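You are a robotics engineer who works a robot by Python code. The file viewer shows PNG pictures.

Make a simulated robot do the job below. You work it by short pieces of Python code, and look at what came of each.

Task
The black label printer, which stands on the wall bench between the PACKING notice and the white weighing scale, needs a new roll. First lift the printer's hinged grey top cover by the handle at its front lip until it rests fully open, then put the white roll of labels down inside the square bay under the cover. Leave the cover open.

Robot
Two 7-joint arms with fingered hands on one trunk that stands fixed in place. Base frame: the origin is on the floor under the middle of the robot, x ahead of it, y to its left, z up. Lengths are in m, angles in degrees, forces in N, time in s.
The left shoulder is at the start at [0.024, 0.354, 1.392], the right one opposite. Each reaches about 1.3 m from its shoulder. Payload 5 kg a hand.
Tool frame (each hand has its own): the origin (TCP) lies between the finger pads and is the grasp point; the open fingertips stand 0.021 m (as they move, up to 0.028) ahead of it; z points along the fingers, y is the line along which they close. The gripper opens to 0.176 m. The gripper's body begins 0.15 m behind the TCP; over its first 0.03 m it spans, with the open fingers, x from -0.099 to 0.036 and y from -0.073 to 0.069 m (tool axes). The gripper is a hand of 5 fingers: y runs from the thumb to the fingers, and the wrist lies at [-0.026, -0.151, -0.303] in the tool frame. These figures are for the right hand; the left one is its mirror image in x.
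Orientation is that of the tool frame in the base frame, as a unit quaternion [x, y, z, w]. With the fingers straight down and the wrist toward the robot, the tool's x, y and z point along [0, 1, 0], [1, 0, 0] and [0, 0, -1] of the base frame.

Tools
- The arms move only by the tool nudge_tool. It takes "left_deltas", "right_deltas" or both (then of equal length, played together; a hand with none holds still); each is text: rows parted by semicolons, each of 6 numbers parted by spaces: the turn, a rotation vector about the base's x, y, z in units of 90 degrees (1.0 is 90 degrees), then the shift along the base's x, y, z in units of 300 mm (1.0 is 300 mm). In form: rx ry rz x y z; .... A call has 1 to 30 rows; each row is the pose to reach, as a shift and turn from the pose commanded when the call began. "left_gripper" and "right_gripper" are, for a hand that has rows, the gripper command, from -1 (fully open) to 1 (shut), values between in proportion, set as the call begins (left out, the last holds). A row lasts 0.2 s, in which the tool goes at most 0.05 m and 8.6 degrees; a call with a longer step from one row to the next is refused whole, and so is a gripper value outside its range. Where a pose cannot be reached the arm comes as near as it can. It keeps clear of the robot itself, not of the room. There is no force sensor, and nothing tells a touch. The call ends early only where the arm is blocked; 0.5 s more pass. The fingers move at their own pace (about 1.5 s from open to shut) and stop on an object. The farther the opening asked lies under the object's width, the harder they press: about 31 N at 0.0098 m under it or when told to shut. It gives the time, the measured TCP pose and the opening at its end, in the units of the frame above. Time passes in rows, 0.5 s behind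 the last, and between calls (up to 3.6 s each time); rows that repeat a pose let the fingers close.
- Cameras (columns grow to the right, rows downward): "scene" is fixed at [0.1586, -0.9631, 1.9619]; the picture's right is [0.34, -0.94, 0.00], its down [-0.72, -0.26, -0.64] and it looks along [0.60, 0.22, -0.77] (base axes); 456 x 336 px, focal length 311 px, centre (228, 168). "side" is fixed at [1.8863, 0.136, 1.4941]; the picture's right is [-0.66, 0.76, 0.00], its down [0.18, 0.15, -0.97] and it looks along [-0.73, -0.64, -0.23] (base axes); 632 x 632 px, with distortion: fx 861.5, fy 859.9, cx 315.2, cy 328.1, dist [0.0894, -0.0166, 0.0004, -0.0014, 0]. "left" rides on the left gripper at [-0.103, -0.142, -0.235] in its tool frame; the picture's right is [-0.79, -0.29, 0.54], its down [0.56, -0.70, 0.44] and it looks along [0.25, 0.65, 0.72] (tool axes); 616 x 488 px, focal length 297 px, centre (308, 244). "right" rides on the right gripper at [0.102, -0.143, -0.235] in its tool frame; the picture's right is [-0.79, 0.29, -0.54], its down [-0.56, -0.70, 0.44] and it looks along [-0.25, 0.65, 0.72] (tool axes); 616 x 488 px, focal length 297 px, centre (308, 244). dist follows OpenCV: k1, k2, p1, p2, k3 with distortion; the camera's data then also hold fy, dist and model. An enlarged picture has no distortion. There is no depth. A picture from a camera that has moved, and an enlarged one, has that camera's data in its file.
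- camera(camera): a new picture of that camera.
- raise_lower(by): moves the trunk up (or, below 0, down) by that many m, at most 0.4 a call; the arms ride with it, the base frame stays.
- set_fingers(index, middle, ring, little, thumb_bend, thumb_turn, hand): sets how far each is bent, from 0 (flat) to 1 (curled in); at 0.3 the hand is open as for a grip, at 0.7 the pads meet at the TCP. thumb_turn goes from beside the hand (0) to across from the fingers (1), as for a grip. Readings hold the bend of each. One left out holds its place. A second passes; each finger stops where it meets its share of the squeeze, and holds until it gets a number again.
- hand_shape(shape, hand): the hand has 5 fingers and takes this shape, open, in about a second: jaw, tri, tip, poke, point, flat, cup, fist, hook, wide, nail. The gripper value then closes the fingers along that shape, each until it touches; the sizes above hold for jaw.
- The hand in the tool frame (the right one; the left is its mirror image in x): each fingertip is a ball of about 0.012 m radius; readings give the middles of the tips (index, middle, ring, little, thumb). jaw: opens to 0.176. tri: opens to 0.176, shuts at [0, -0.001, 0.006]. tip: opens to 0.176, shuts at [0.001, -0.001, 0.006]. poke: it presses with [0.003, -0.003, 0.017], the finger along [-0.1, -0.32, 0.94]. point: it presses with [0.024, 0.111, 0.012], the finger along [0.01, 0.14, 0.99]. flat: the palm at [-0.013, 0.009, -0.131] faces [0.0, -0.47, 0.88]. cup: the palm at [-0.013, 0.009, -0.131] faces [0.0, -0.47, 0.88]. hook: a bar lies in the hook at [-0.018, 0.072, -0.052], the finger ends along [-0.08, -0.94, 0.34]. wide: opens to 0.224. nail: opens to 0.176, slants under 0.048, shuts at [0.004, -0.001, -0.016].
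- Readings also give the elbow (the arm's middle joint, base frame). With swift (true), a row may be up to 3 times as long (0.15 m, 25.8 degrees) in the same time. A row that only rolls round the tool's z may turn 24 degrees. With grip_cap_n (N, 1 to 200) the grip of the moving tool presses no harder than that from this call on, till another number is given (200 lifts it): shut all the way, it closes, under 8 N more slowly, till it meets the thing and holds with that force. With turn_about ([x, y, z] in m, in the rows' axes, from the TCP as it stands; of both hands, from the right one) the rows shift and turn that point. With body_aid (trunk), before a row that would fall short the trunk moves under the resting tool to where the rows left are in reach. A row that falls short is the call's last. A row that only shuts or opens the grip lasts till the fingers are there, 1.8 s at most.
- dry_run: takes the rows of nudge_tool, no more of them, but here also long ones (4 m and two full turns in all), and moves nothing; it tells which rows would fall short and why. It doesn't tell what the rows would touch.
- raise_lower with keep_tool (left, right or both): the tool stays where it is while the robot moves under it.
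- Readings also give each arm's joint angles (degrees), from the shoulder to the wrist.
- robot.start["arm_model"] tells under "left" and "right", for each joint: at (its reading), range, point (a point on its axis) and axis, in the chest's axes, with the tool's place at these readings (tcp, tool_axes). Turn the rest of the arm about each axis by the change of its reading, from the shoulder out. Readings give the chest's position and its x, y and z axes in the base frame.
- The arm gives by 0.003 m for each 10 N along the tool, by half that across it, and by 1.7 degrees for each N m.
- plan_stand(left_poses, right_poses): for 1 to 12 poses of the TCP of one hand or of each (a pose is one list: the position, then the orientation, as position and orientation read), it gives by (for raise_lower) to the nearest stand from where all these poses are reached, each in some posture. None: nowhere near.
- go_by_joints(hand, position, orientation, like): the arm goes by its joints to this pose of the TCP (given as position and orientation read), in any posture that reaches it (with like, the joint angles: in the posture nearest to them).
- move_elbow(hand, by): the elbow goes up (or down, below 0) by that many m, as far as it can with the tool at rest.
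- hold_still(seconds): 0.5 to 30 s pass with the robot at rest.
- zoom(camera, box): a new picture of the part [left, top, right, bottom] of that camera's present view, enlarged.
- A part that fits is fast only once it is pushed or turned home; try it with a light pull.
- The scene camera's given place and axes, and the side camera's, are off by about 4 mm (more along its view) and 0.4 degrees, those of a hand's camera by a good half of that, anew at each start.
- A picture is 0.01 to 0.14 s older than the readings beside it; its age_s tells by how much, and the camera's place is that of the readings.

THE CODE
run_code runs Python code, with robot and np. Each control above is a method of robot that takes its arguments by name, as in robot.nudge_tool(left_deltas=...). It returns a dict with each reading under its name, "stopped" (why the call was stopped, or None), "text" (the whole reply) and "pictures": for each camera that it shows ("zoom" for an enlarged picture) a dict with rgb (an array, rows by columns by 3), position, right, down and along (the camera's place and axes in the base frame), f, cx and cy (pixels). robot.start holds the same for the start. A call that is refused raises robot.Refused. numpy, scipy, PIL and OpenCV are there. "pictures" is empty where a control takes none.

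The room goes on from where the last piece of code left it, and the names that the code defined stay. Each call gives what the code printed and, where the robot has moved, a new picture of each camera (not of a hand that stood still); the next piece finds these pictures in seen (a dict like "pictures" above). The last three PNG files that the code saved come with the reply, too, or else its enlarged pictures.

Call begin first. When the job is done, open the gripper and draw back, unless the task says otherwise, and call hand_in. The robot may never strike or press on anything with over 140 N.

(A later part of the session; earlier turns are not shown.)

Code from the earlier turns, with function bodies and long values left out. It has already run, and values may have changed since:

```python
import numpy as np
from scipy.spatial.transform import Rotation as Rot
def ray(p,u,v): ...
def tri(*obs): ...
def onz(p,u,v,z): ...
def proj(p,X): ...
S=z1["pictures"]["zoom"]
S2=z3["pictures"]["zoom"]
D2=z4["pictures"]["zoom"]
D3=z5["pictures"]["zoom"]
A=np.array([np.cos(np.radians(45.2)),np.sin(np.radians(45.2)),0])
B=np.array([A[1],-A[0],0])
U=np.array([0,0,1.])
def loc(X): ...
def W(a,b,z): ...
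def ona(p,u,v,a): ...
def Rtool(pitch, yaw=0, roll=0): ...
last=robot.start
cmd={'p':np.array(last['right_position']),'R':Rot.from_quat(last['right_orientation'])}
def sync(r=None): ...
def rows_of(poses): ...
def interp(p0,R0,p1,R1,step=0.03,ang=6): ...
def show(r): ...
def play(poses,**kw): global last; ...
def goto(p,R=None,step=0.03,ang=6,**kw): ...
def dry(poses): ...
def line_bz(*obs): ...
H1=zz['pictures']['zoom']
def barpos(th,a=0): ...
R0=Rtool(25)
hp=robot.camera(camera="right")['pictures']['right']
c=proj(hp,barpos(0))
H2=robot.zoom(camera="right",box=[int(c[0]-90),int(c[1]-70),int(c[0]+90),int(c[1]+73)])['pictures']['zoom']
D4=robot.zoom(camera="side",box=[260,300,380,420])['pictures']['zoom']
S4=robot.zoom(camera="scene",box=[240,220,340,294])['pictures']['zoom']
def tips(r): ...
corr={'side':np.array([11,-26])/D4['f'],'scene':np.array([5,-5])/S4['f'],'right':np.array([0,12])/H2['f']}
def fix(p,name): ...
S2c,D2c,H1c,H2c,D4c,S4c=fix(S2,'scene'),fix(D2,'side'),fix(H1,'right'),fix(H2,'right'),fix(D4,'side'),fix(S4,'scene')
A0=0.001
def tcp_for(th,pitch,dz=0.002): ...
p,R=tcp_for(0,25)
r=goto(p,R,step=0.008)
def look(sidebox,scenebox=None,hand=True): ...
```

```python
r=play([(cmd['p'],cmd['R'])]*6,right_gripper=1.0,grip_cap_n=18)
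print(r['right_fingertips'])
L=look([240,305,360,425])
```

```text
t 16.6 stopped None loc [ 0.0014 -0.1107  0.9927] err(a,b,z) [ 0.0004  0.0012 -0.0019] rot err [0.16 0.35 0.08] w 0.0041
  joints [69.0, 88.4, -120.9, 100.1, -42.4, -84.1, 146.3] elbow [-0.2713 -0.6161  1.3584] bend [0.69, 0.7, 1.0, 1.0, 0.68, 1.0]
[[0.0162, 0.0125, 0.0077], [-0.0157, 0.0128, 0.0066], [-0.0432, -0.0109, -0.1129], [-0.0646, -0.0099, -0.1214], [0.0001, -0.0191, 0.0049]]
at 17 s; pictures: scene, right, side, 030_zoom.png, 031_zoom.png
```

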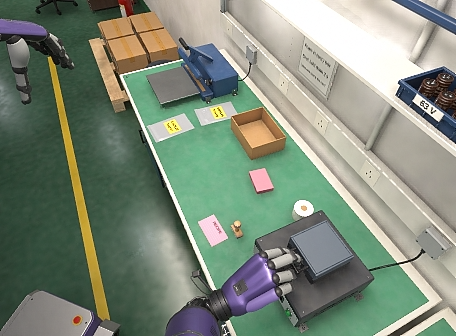

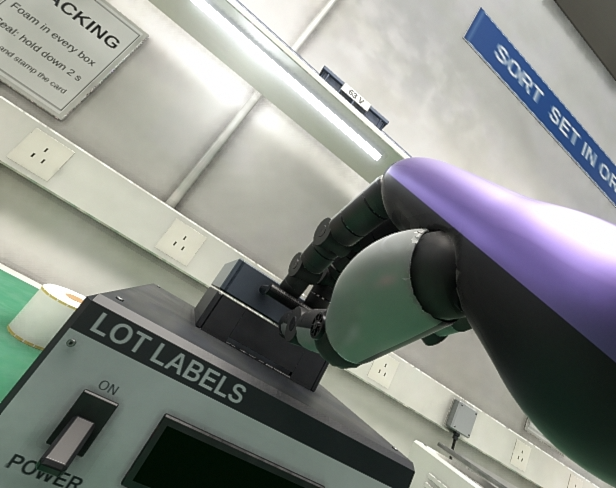

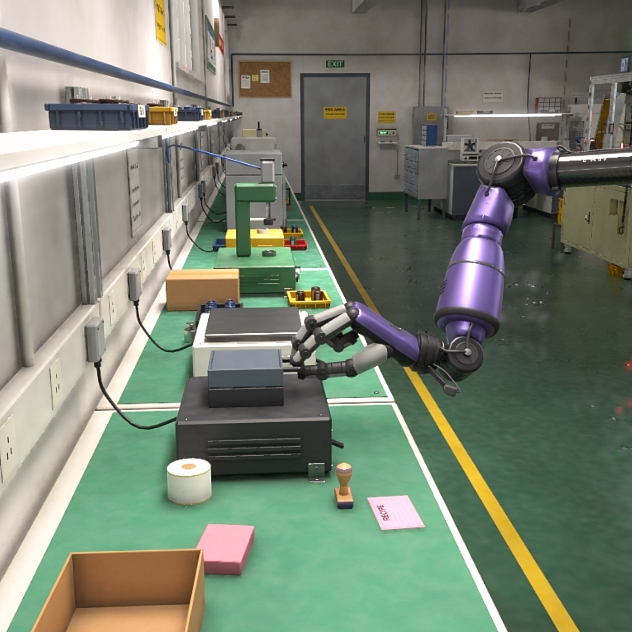

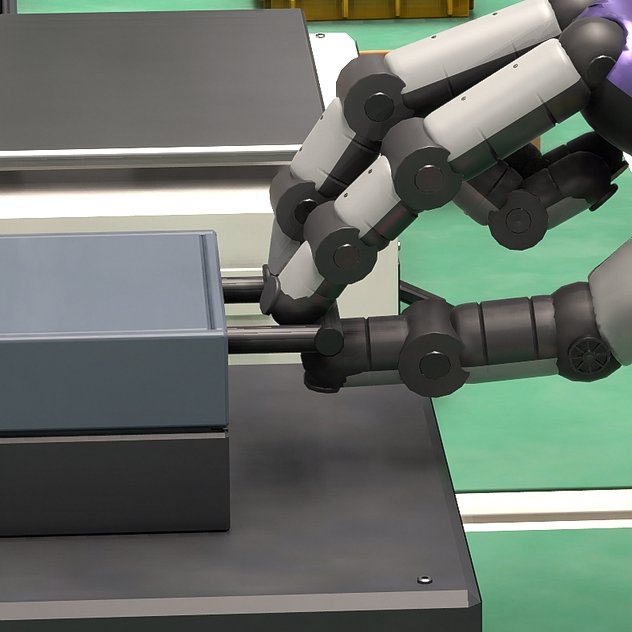

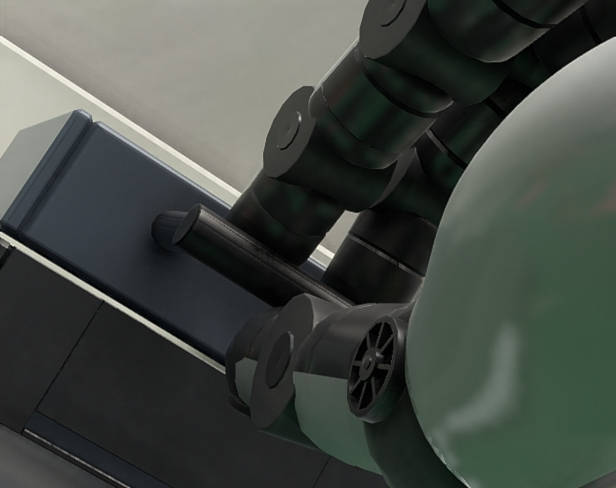

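```python
off=cmd['R'].inv().apply(barpos(0,A0)-cmd['p']);print(off)
off=np.array([0,-0.002,0.001])
def arcpose(th):
    R=Rtool(25+0.5*th);return barpos(th,A0)-R.apply(off),R
print(loc(arcpose(0)[0])-loc(cmd['p']))
r=play([arcpose(t) for t in np.linspace(1.5,25,12)])
print(r['right_fingertips'])
L=look([190,270,350,430])
```

```text
[-0.    -0.     0.002]
[0.     0.0018 0.0014]
t 19.4 stopped None loc [ 0.002  -0.0778  1.0685] err(a,b,z) [ 0.001   0.0031 -0.005 ] rot err [ 0.51  0.45 -0.37] w 0.004
  joints [76.8, 99.7, -108.3, 107.5, -27.8, -60.4, 127.1] elbow [-0.3321 -0.678   1.3886] bend [0.7, 0.7, 1.0, 1.0, 0.68, 1.0]
[[0.0149, 0.0104, 0.0069], [-0.0155, 0.0118, 0.0065], [-0.0436, -0.0084, -0.114], [-0.0648, -0.0096, -0.1242], [0.0001, -0.0169, 0.0037]]
at 19 s; pictures: scene, right, side, 034_zoom.png, 035_zoom.png
```

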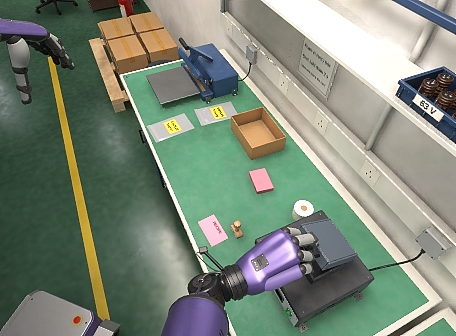

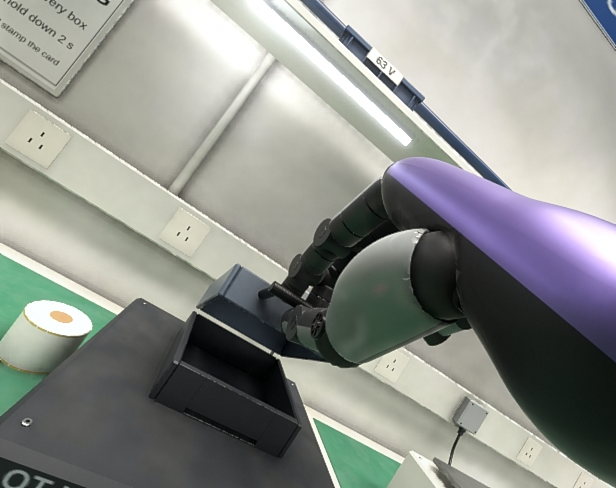

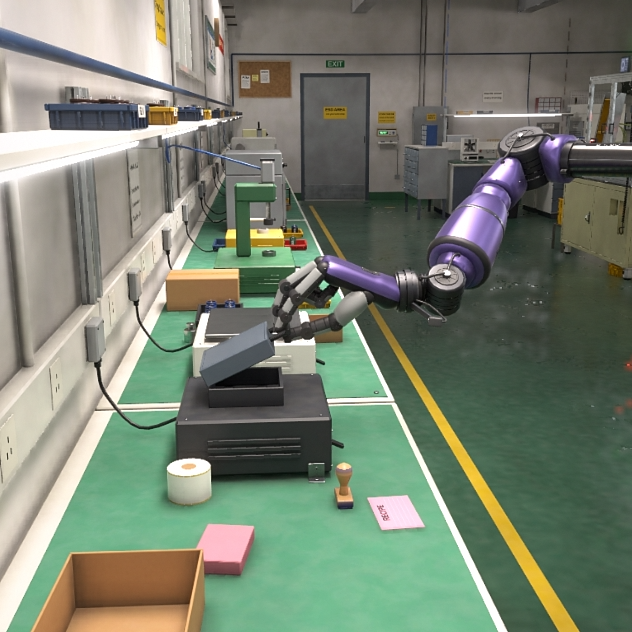

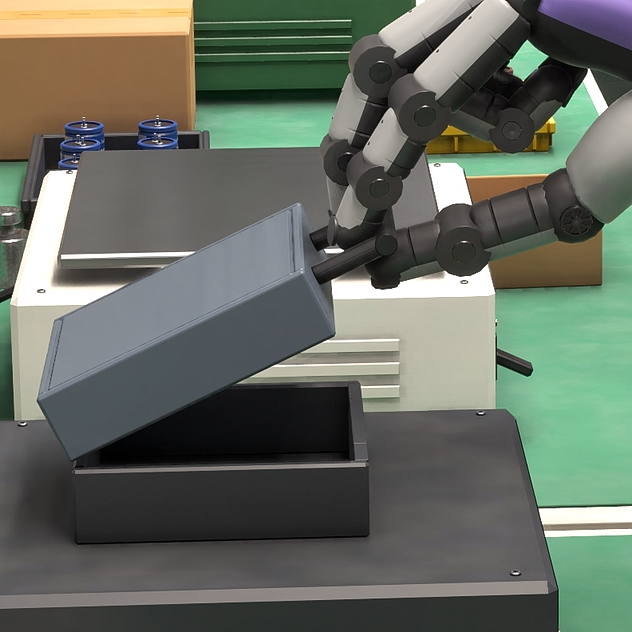

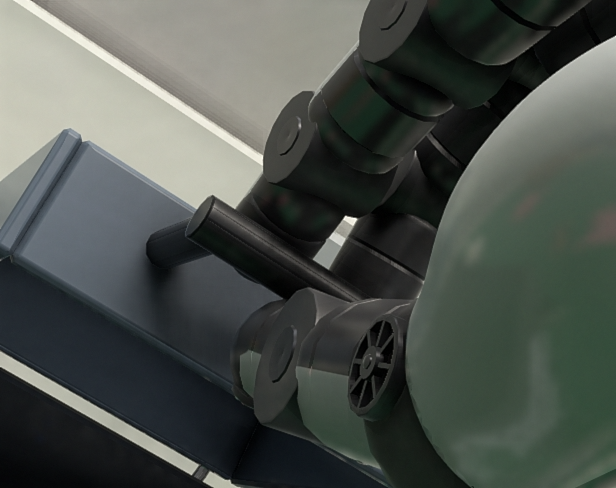

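```python
Dn=L['side']
bar=loc(ona(Dn,386,243,0.041));print("bar",bar,"bar0",loc(ona(D2c,540,237,0.041)))
pts0=[loc(ona(D2c,*q,0.074))[1:] for q in [(40,236),(438,228),(439,321),(43,331)]]+[loc(ona(D2c,540,237,0.041))[1:]]
pts1=[loc(ona(Dn,*q,0.074))[1:] for q in [(37,400),(305,271),(336,335),(72,461)]]+[bar[1:]]
def fitrot(p0,p1):
    p0=np.array(p0);p1=np.array(p1);a=p0-p0.mean(0);b=p1-p1.mean(0)
    t=np.arctan2((a[:,0]*b[:,1]-a[:,1]*b[:,0]).sum(),(a*b).sum());M=np.array([[np.cos(t),-np.sin(t)],[np.sin(t),np.cos(t)]])
    c=np.linalg.solve(np.eye(2)-M,p1.mean(0)-M@p0.mean(0));return -np.degrees(t),c,np.abs(a@M.T-b).max()
print(fitrot(pts0,pts1))
Rm=Rot.from_quat(r['right_orientation']);print("bar in tool",Rm.inv().apply(W(0.001,bar[1],bar[2])-np.array(r['right_position'])))
```

```text
bar [ 0.041  -0.0805  1.0729] bar0 [ 0.041  -0.1098  0.9916]
(np.float64(25.506607811306253), array([0.0831, 0.9685]), np.float64(0.000996079233797298))
bar in tool [-0.0011  0.0018 -0.0048]
at 19 s; pictures: none, as the robot has not moved
```

```python
HB,HZ=0.082,0.9695
off=np.array([0,-0.001,-0.003])
print(loc(arcpose(25)[0])-loc(cmd['p']))
r=play([arcpose(t) for t in np.linspace(27,60,14)])
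print(r['right_fingertips'])
L=look([150,240,340,430])
```

```text
[ 0.      0.0022 -0.0018]
t 22.5 stopped None loc [0.0004 0.0136 1.1408] err(a,b,z) [-0.0006  0.0041 -0.0052] rot err [ 0.7   0.81 -0.24] w 0.0025
  joints [80.6, 97.1, -89.4, 94.3, 17.2, -41.5, 84.7] elbow [-0.3169 -0.6572  1.3947] bend [0.7, 0.71, 1.0, 1.0, 0.69, 1.0]
[[0.0161, 0.0093, 0.007], [-0.0143, 0.009, 0.0038], [-0.0436, -0.0084, -0.114], [-0.0648, -0.0096, -0.1242], [0.0, -0.0137, 0.004]]
at 23 s; pictures: scene, right, side, 038_zoom.png, 039_zoom.png
```

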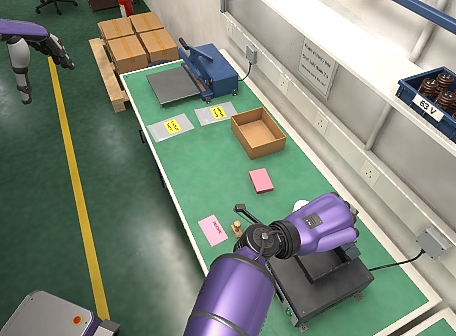

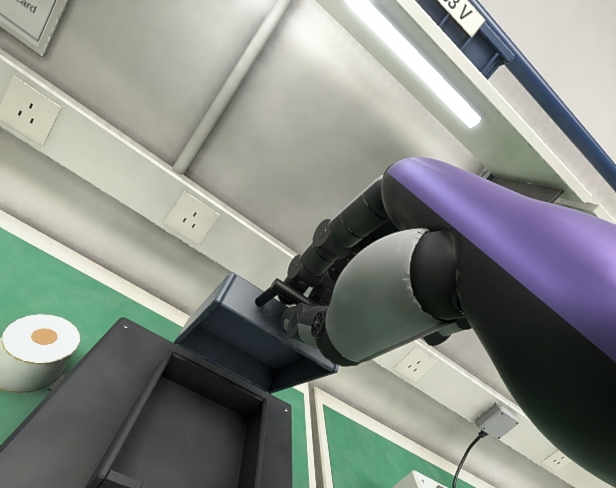

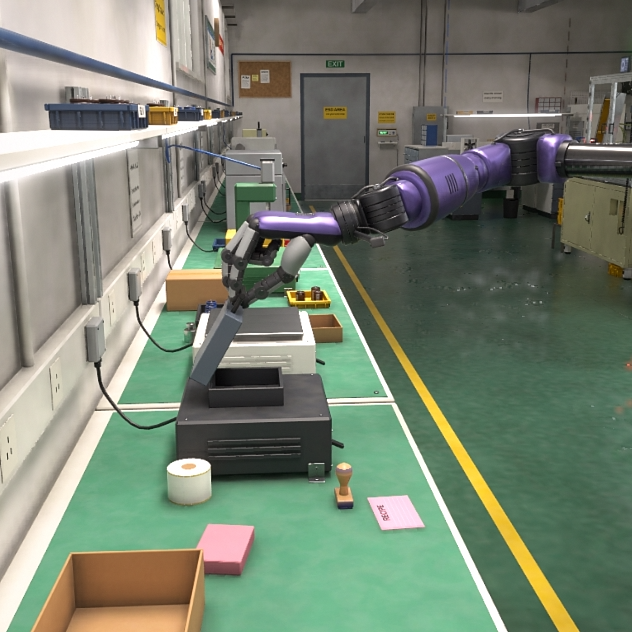

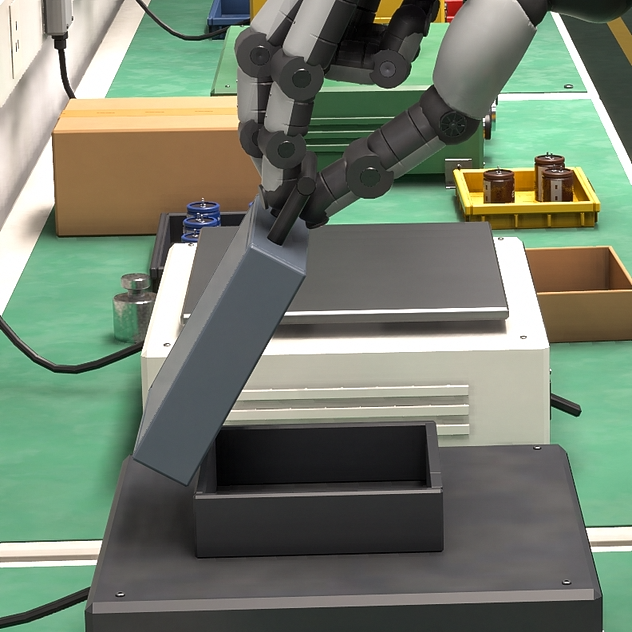

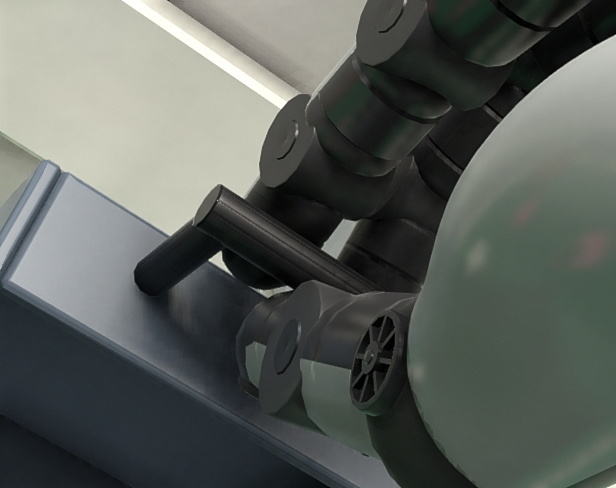

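```python
Dn=L['side']
bar=loc(ona(Dn,306,186,0.041));print("bar",bar)
pts2=[loc(ona(Dn,*q,0.074))[1:] for q in [(132,457),(249,246),(305,276),(187,486)]]+[bar[1:]]
print(fitrot(pts0,pts2))
Rm=Rot.from_quat(r['right_orientation']);print("bar in tool",Rm.inv().apply(W(0.001,bar[1],bar[2])-np.array(r['right_position'])))
print(loc(barpos(60)))
for t in tips(r)[[0,1,4]]: print(loc(t),proj(Dn,t))
```

```text
bar [0.041  0.0091 1.1472]
(np.float64(60.21524693384751), array([0.0841, 0.9669]), np.float64(0.001248727714731529))
bar in tool [ 0.0005 -0.0002 -0.0079]
[-0.      0.007   1.1479]
[0.0165 0.0253 1.1402] [279.6697 189.6215]
[-0.0139  0.0232  1.1427] [284.0824 175.4353]
[0.0005 0.0045 1.1298] [314.8014 200.3142]
at 23 s; pictures: none, as the robot has not moved
```

```python
HB,HZ=0.083,0.9685
off=np.array([0,-0.001,-0.005])
print(loc(arcpose(60)[0])-loc(cmd['p']))
def arcpose(th):
    R=Rtool(25+0.5*min(th,60)+0.4*max(th-60,0));return barpos(th,A0)-R.apply(off),R
r=play([arcpose(t) for t in np.linspace(62,88,13)],grip_cap_n=12)
print(r['right_fingertips'])
L=look([120,240,310,430])
```

```text
[ 0.      0.0025 -0.0013]
t 25.6 stopped None loc [-0.0012  0.1077  1.1537] err(a,b,z) [-0.0022  0.0032 -0.0044] rot err [ 0.46  0.85 -0.03] w 0.0
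  joints [83.2, 84.2, -82.8, 68.7, 48.4, -40.0, 49.5] elbow [-0.2311 -0.5842  1.3901] bend [0.7, 0.71, 1.0, 1.0, 0.69, 1.0]
[[0.0157, 0.0087, 0.0077], [-0.0164, 0.008, 0.0066], [-0.0436, -0.0084, -0.114], [-0.0648, -0.0096, -0.1242], [-0.0017, -0.0148, 0.0043]]
at 26 s; pictures: scene, right, side, 042_zoom.png, 043_zoom.png
```

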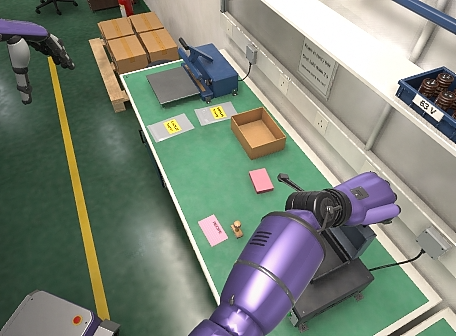

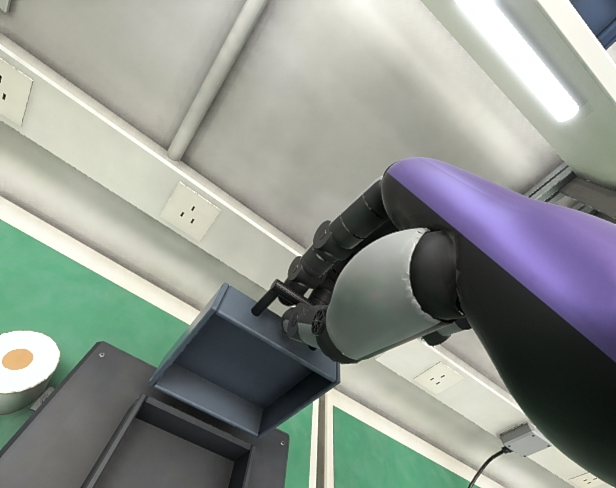

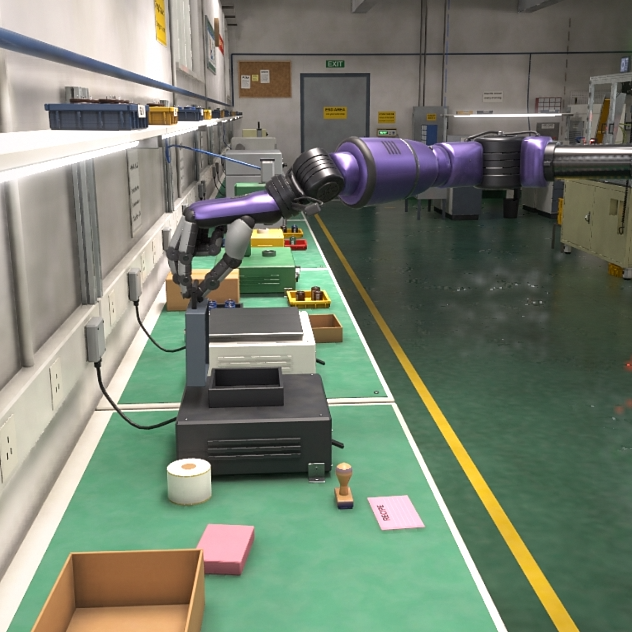

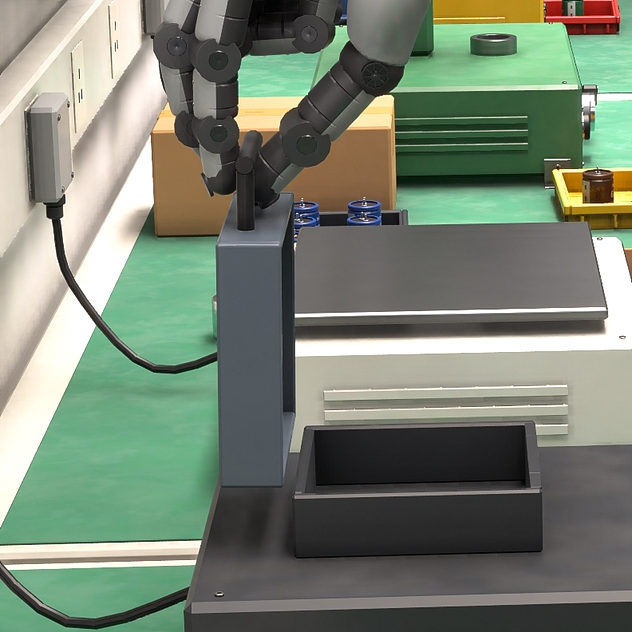

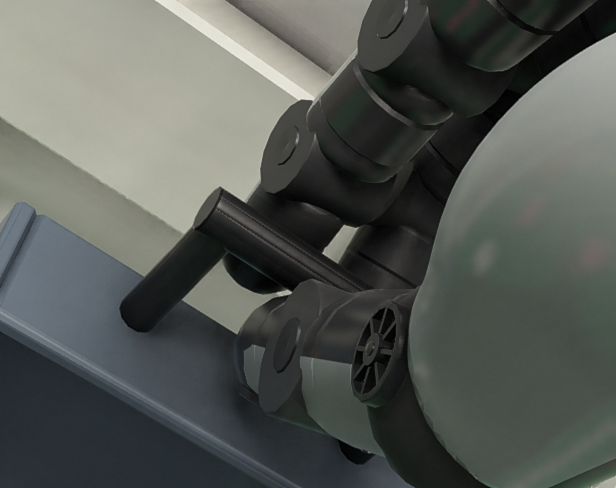

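```python
off=np.array([0,0,-0.006])
r=play([arcpose(88)]*6,right_gripper=0.66)
print(r['right_fingertips'])
L=look([120,240,310,430])
```

```text
t 27.7 stopped None loc [-0.0002  0.1064  1.157 ] err(a,b,z) [-0.0012  0.0024  0.0002] rot err [ 0.19  0.33 -0.2 ] w 0.0307
  joints [82.9, 84.8, -82.8, 69.6, 47.1, -39.6, 51.0] elbow [-0.2324 -0.5842  1.3891] bend [0.63, 0.63, 0.95, 0.96, 0.63, 1.0]
[[0.0149, 0.0278, 0.0065], [-0.0151, 0.0283, 0.007], [-0.044, -0.0128, -0.0962], [-0.0623, -0.0151, -0.1079], [-0.0005, -0.0285, 0.0053]]
at 28 s; pictures: scene, right, side, 046_zoom.png, 047_zoom.png
```

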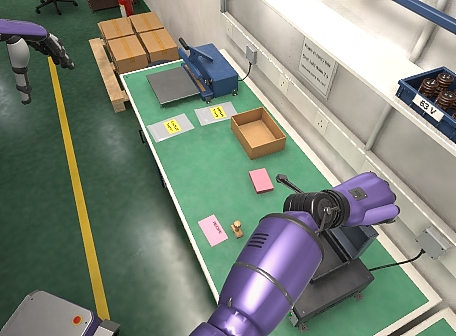

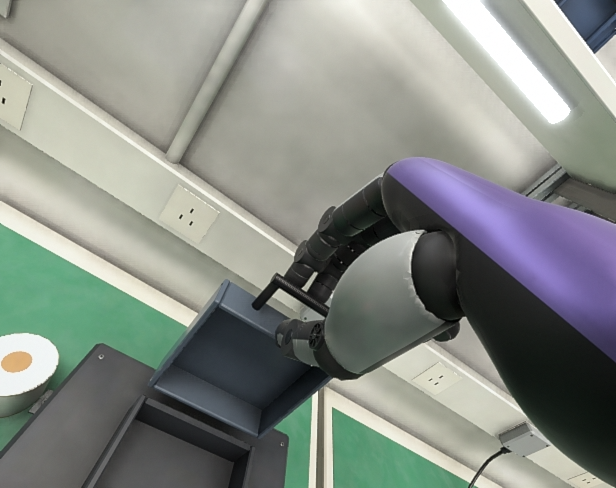

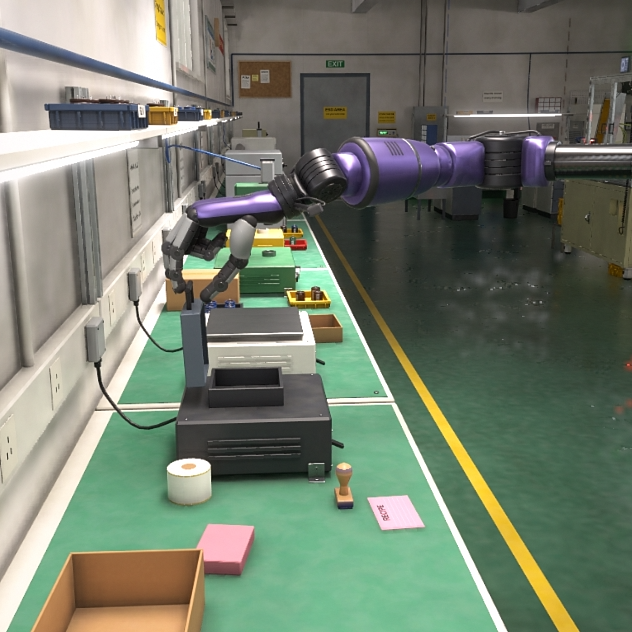

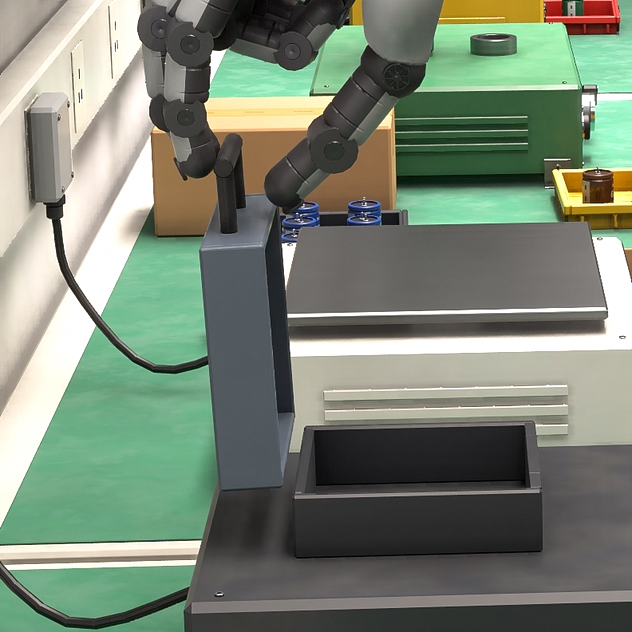

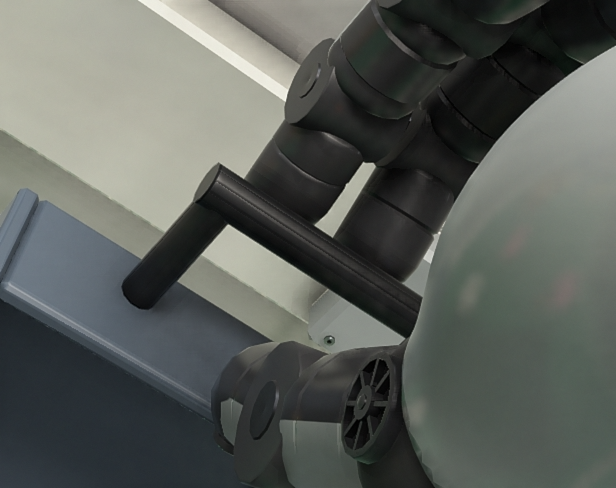

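```python
def arcpose2(th):
    R=Rtool(66.2+min(th-88,10)*1.2+max(th-98,0)*0.7);return barpos(th,A0)-R.apply(off),R
r=play([arcpose2(t) for t in np.linspace(89,98,10)])
L=look([100,240,290,430])
```

```text
t 30.3 stopped None loc [0.001  0.1367 1.1511] err(a,b,z) [0.     0.0005 0.0009] rot err [-0.05  0.41 -0.09] w 0.0307
  joints [87.5, 72.8, -79.5, 46.2, 66.3, -48.2, 24.3] elbow [-0.1443 -0.5333  1.3911] bend [0.63, 0.63, 0.95, 0.96, 0.63, 1.0]
at 30 s; pictures: scene, right, side, 050_zoom.png, 051_zoom.png
```

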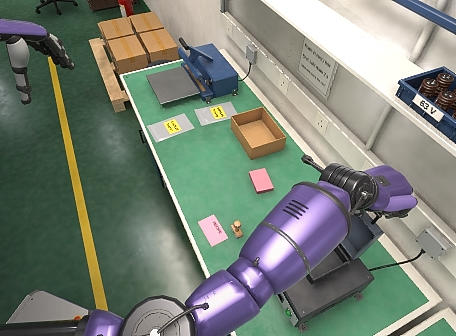

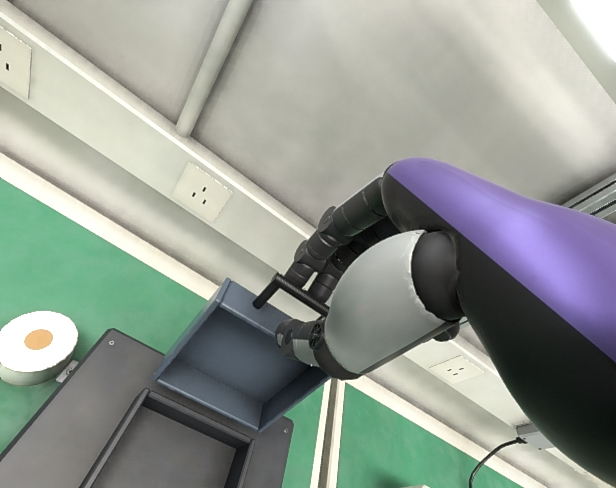

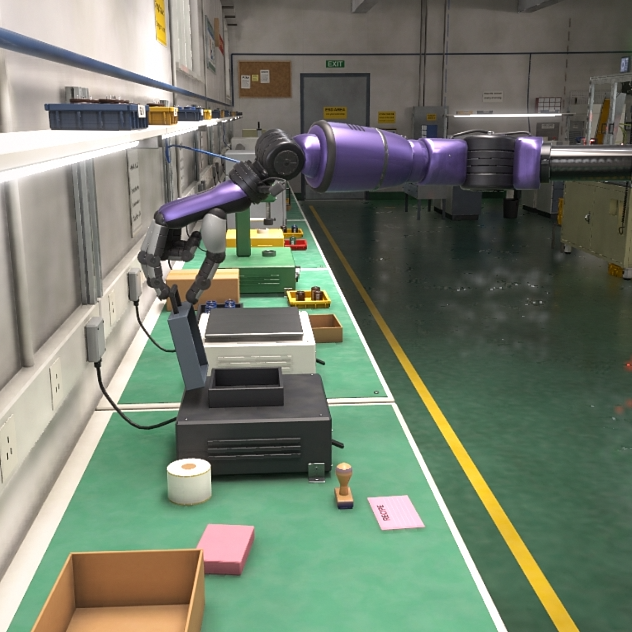

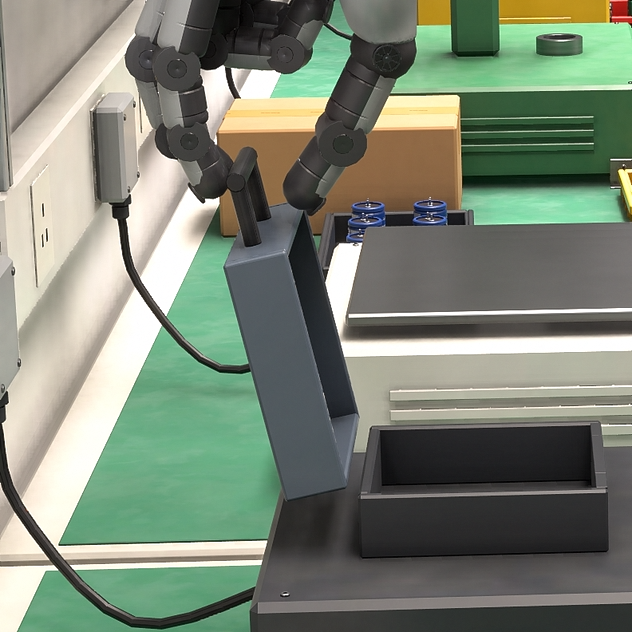

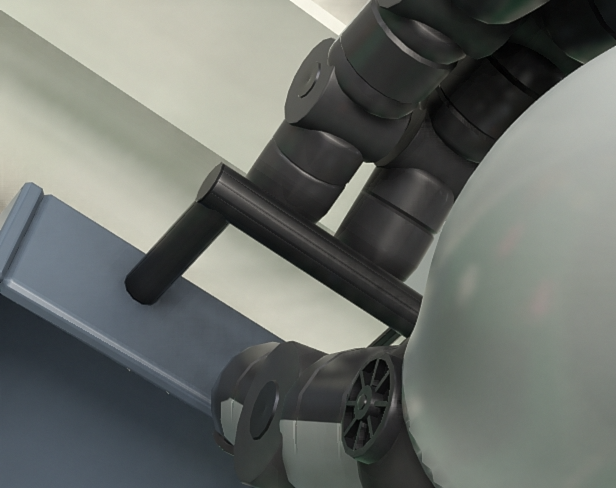

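```python
def arcpose2(th):
    R=Rtool(78.2+max(th-98,0)*0.6);return barpos(th,A0)-R.apply(off),R
dry([arcpose2(t) for t in np.linspace(100,120,6)])
r=play([arcpose2(t) for t in np.linspace(99,104,7)])
L=look([100,240,290,430])
```

```text
right hand would fall short: row 3, 4, 5, 6 (row 3: the arm is stretched; short by 0.012 m and 2.0 degrees; no clear posture reaches the last pose from here; with body_aid the robot looks for a place from which the rows are in reach)
right fingertips at the last pose, as now bent (base frame): [[0.861, -1.246, 1.109], [0.84, -1.267, 1.109], [0.793, -1.261, 1.213], [0.778, -1.273, 1.225], [0.81, -1.216, 1.112]]
t 32.2 stopped None loc [-0.0007  0.1564  1.1437] err(a,b,z) [-0.0017  0.0013 -0.    ] rot err [0.94 0.71 0.18] w 0.0307
  joints [89.9, 62.9, -76.5, 25.9, 72.7, -50.6, 9.1] elbow [-0.064  -0.5067  1.4011] bend [0.63, 0.63, 0.95, 0.96, 0.63, 1.0]
at 32 s; pictures: scene, right, side, 055_zoom.png, 056_zoom.png
```

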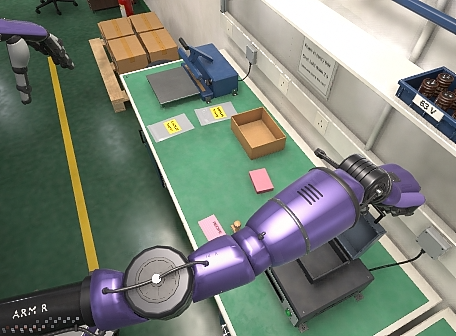

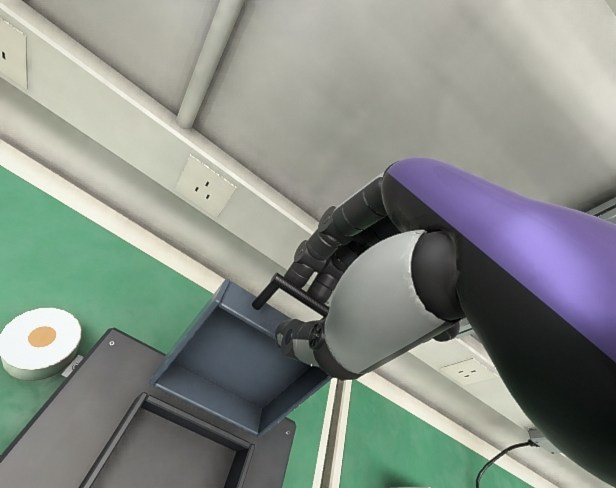

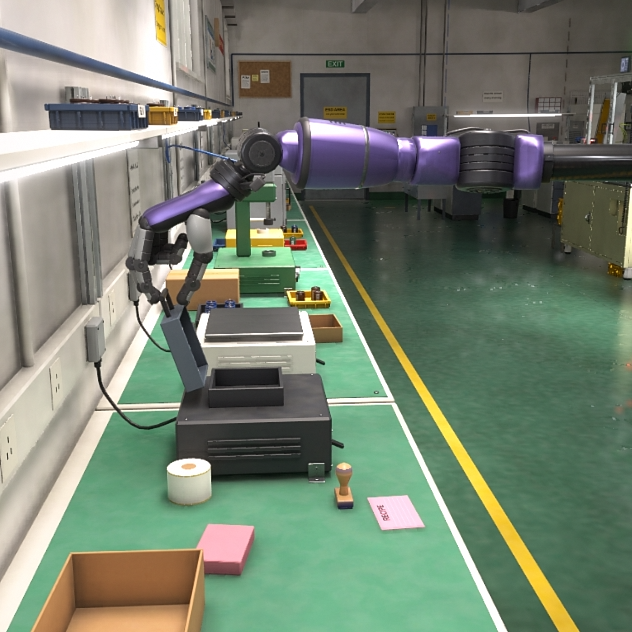

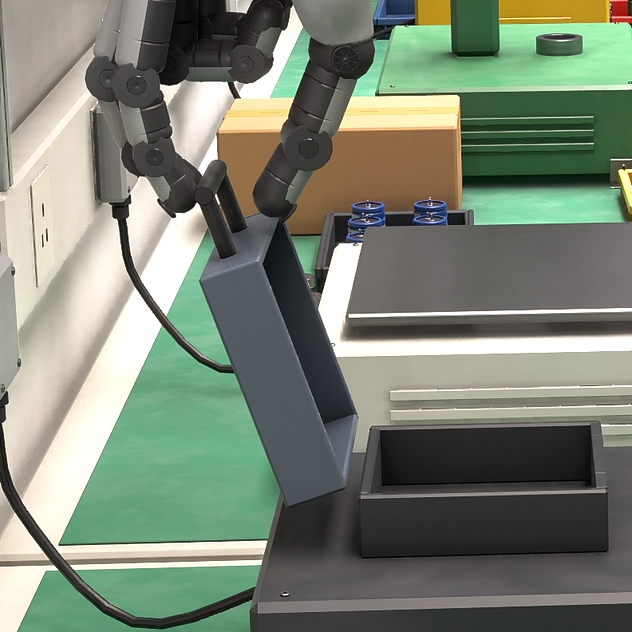

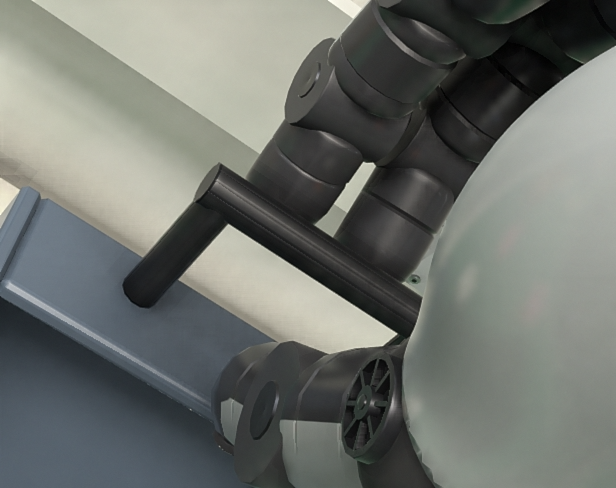

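```python
p0=cmd['p'].copy()
r=play([(p0-0.0015*U,cmd['R'])]*2,right_gripper=0.55)
r=play([(p0-0.004*U,cmd['R'])]*2,right_gripper=0.42)
r=play([(p0-0.006*U,cmd['R'])]*2,right_gripper=0.30)
print(r['right_fingertips'])
L=look([100,240,290,430])
```

```text
t 32.9 stopped None loc [0.0001 0.1565 1.1408] err(a,b,z) [-0.0009  0.0014 -0.0014] rot err [ 0.44  0.73 -0.05] w 0.0396
  joints [89.6, 63.3, -76.8, 27.0, 72.2, -50.4, 10.1] elbow [-0.0677 -0.5077  1.3985] bend [0.61, 0.61, 0.95, 0.96, 0.61, 1.0]
t 33.7 stopped None loc [-0.0003  0.1568  1.1386] err(a,b,z) [-0.0013  0.0017 -0.0011] rot err [ 0.44  0.73 -0.05] w 0.0511
  joints [89.4, 63.3, -76.6, 26.8, 72.3, -50.2, 10.0] elbow [-0.065  -0.5068  1.3978] bend [0.58, 0.58, 0.95, 0.96, 0.58, 1.0]
t 34.5 stopped None loc [-0.0002  0.1576  1.1368] err(a,b,z) [-0.0012  0.0025 -0.0009] rot err [ 0.44  0.73 -0.05] w 0.0593
  joints [89.1, 63.4, -76.6, 27.0, 72.3, -50.0, 10.2] elbow [-0.0681 -0.5057  1.3961] bend [0.56, 0.56, 0.95, 0.96, 0.57, 1.0]
[[0.0151, 0.043, 0.0065], [-0.0153, 0.044, 0.0073], [-0.044, -0.0128, -0.0962], [-0.0623, -0.0151, -0.1079], [-0.0007, -0.0438, 0.0044]]
at 35 s; pictures: scene, right, side, 061_zoom.png, 062_zoom.png
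```

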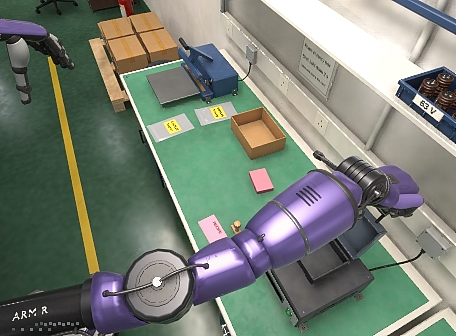

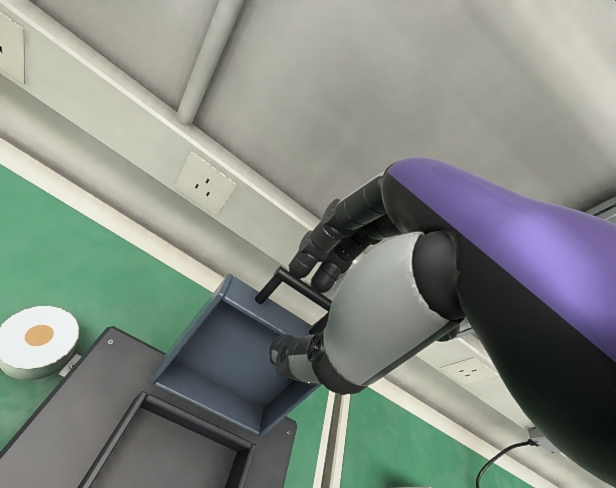

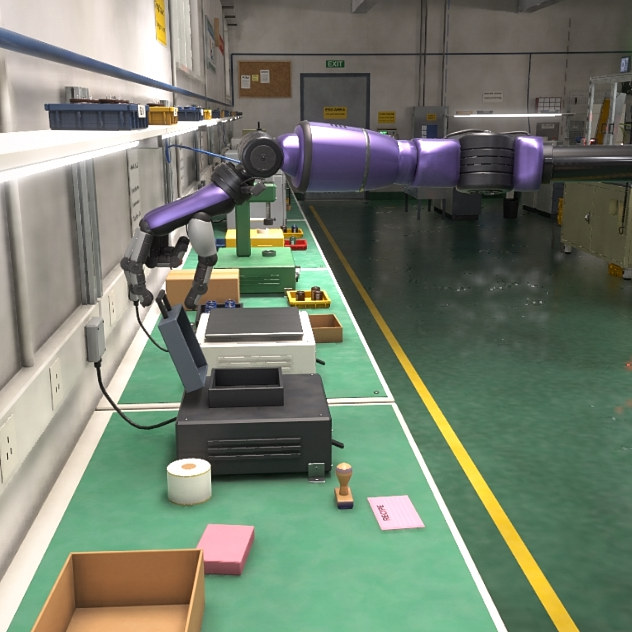

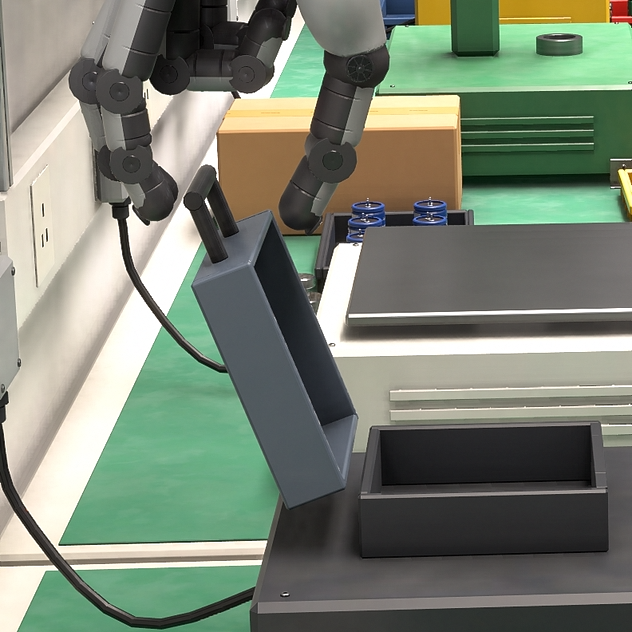

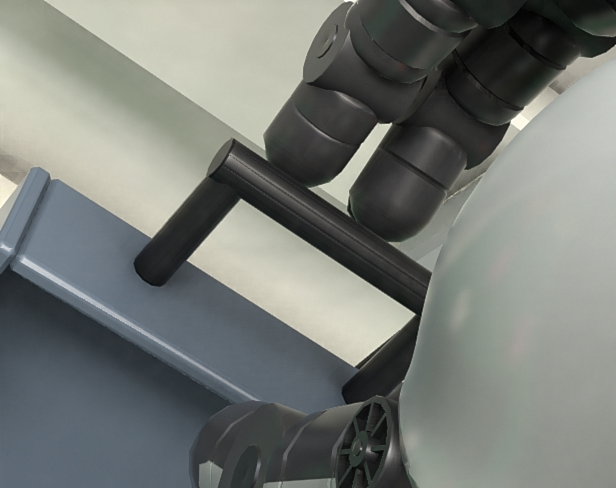

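```python
Dn=L['side']
pts3=[loc(ona(Dn,*q,0.074))[1:] for q in [(288,509),(191,287),(252,264),(347,487)]]+[loc(ona(Dn,193,202,0.041))[1:]]
print("cover angle",fitrot(pts0,pts3))
p0=cmd['p'].copy()
r=goto(p0+0.048*U-0.008*B,step=0.012)
r=goto(W(0.03,-0.01,1.2),Rtool(88),step=0.025)
def Rg(yaw,tilt=0,pitch=90):
    # tilt>0: wrist leans to the tool's +x side
    return Rtool(pitch,yaw)*Rot.from_rotvec([0,-np.radians(tilt),0])
print(Rg(25,12).apply([0,0,-1])@A)
ROLL=W(0.2145,0.110,0.863)
for yaw,t in [(25,12),(10,15),(0,20)]:
    for pl in (-45,45):
        ps=[list(ROLL-0.012*U)+list(Rg(yaw,t).as_quat()),list(ROLL+0.2*U)+list(Rg(yaw,t).as_quat()),list(W(0,0.004,0.975))+list(Rg(pl,t).as_quat())]
        print(yaw,t,pl,robot.plan_stand(right_poses=[[float(v) for v in p] for p in ps])['text'])
```

```text
cover angle (np.float64(110.37876632975636), array([0.0835, 0.9676]), np.float64(0.001352320038905272))
t 36.0 stopped None loc [-0.0002  0.1492  1.1819] err(a,b,z) [-0.0012  0.0021 -0.0038] rot err [ 0.48  0.63 -0.05] w 0.0593
  joints [92.8, 64.9, -76.2, 30.4, 69.2, -54.0, 11.5] elbow [-0.0802 -0.5108  1.4169] bend [0.56, 0.56, 0.95, 0.96, 0.57, 1.0]
t 37.9 stopped None loc [ 0.0265 -0.0073  1.2022] err(a,b,z) [-0.0035  0.0027  0.0022] rot err [-0.44 -0.1  -0.13] w 0.0594
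  joints [89.9, 84.1, -76.2, 73.2, 63.9, -68.7, 35.5] elbow [-0.2315 -0.5805  1.413 ] bend [0.56, 0.56, 0.95, 0.96, 0.57, 1.0]
0.18843198440409162
25 12 -45 by: None
25 12 45 by: None
10 15 -45 by: None
10 15 45 by: None
0 20 -45 by: None
0 20 45 by: None
at 38 s; pictures: scene, right, side
```

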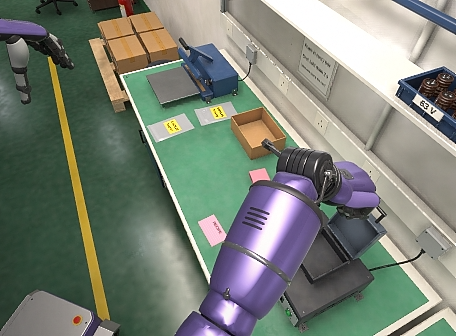

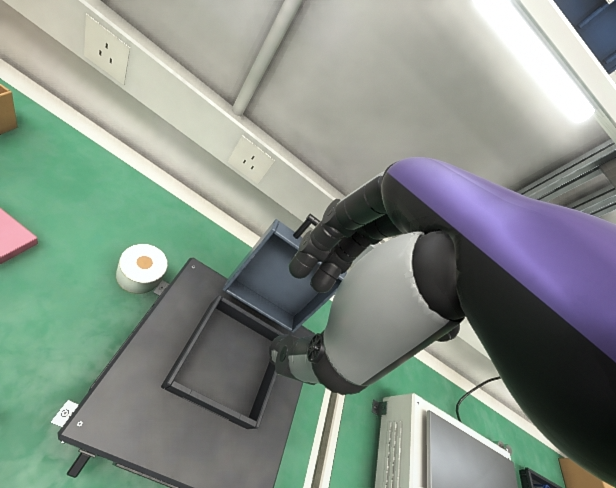

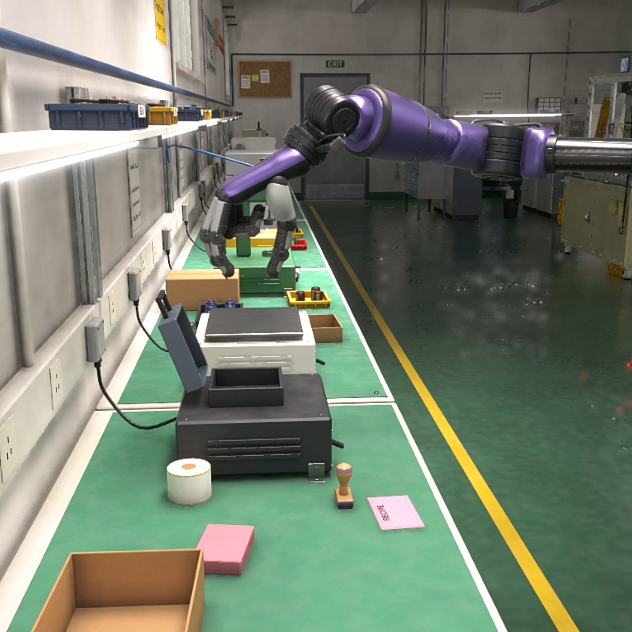

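```python
Hb=fix(robot.zoom(camera="right",box=[140,270,350,436])['pictures']['zoom'],'right')
Hr=fix(robot.zoom(camera="right",box=[95,225,215,320])['pictures']['zoom'],'right')
def ps(*poses):
    return robot.plan_stand(right_poses=[[float(v) for v in list(p)+list(R.as_quat())] for p,R in poses])['text']
for pitch in (90,82,75,65):
    for yaw,t in [(0,0),(0,15),(25,0),(25,12),(45,0),(-20,20)]:
        print(pitch,yaw,t,ps((ROLL-0.012*U,Rg(yaw,t,pitch))))
for pl in (-45,0,45):
    print("place",pl,ps((W(0,0.004,0.975),Rg(pl,0))),ps((W(0,0.004,0.975),Rg(pl,12))))
print(last['chest position'],last['chest axes'],last['trunk travel left (down, up)'])
```

```text
90 0 0 by: None
90 0 15 by: None
90 25 0 by: None
90 25 12 by: None
90 45 0 by: None
90 -20 20 by: None
82 0 0 by: -0.4
82 0 15 by: -0.4
82 25 0 by: -0.4
82 25 12 by: -0.4
82 45 0 by: None
82 -20 20 by: None
75 0 0 by: -0.4
75 0 15 by: -0.4
75 25 0 by: -0.4
75 25 12 by: -0.4
75 45 0 by: None
75 -20 20 by: -0.5
65 0 0 by: -0.5
65 0 15 by: -0.5
65 25 0 by: -0.4
65 25 12 by: -0.4
65 45 0 by: -0.4
65 -20 20 by: -0.5
place -45 by: -0.1 by: -0.1
place 0 by: -0.1 by: -0.1
place 45 by: None by: -0.1
[0.0235, 0.0, 1.4026] [[0.9996, 0.0001, -0.0293], [-0.0001, 1.0, 0.0001], [0.0293, -0.0001, 0.9996]] [-0.555, 0.246]
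at 38 s; pictures: scene, side, 073_zoom.png, 074_zoom.png
```

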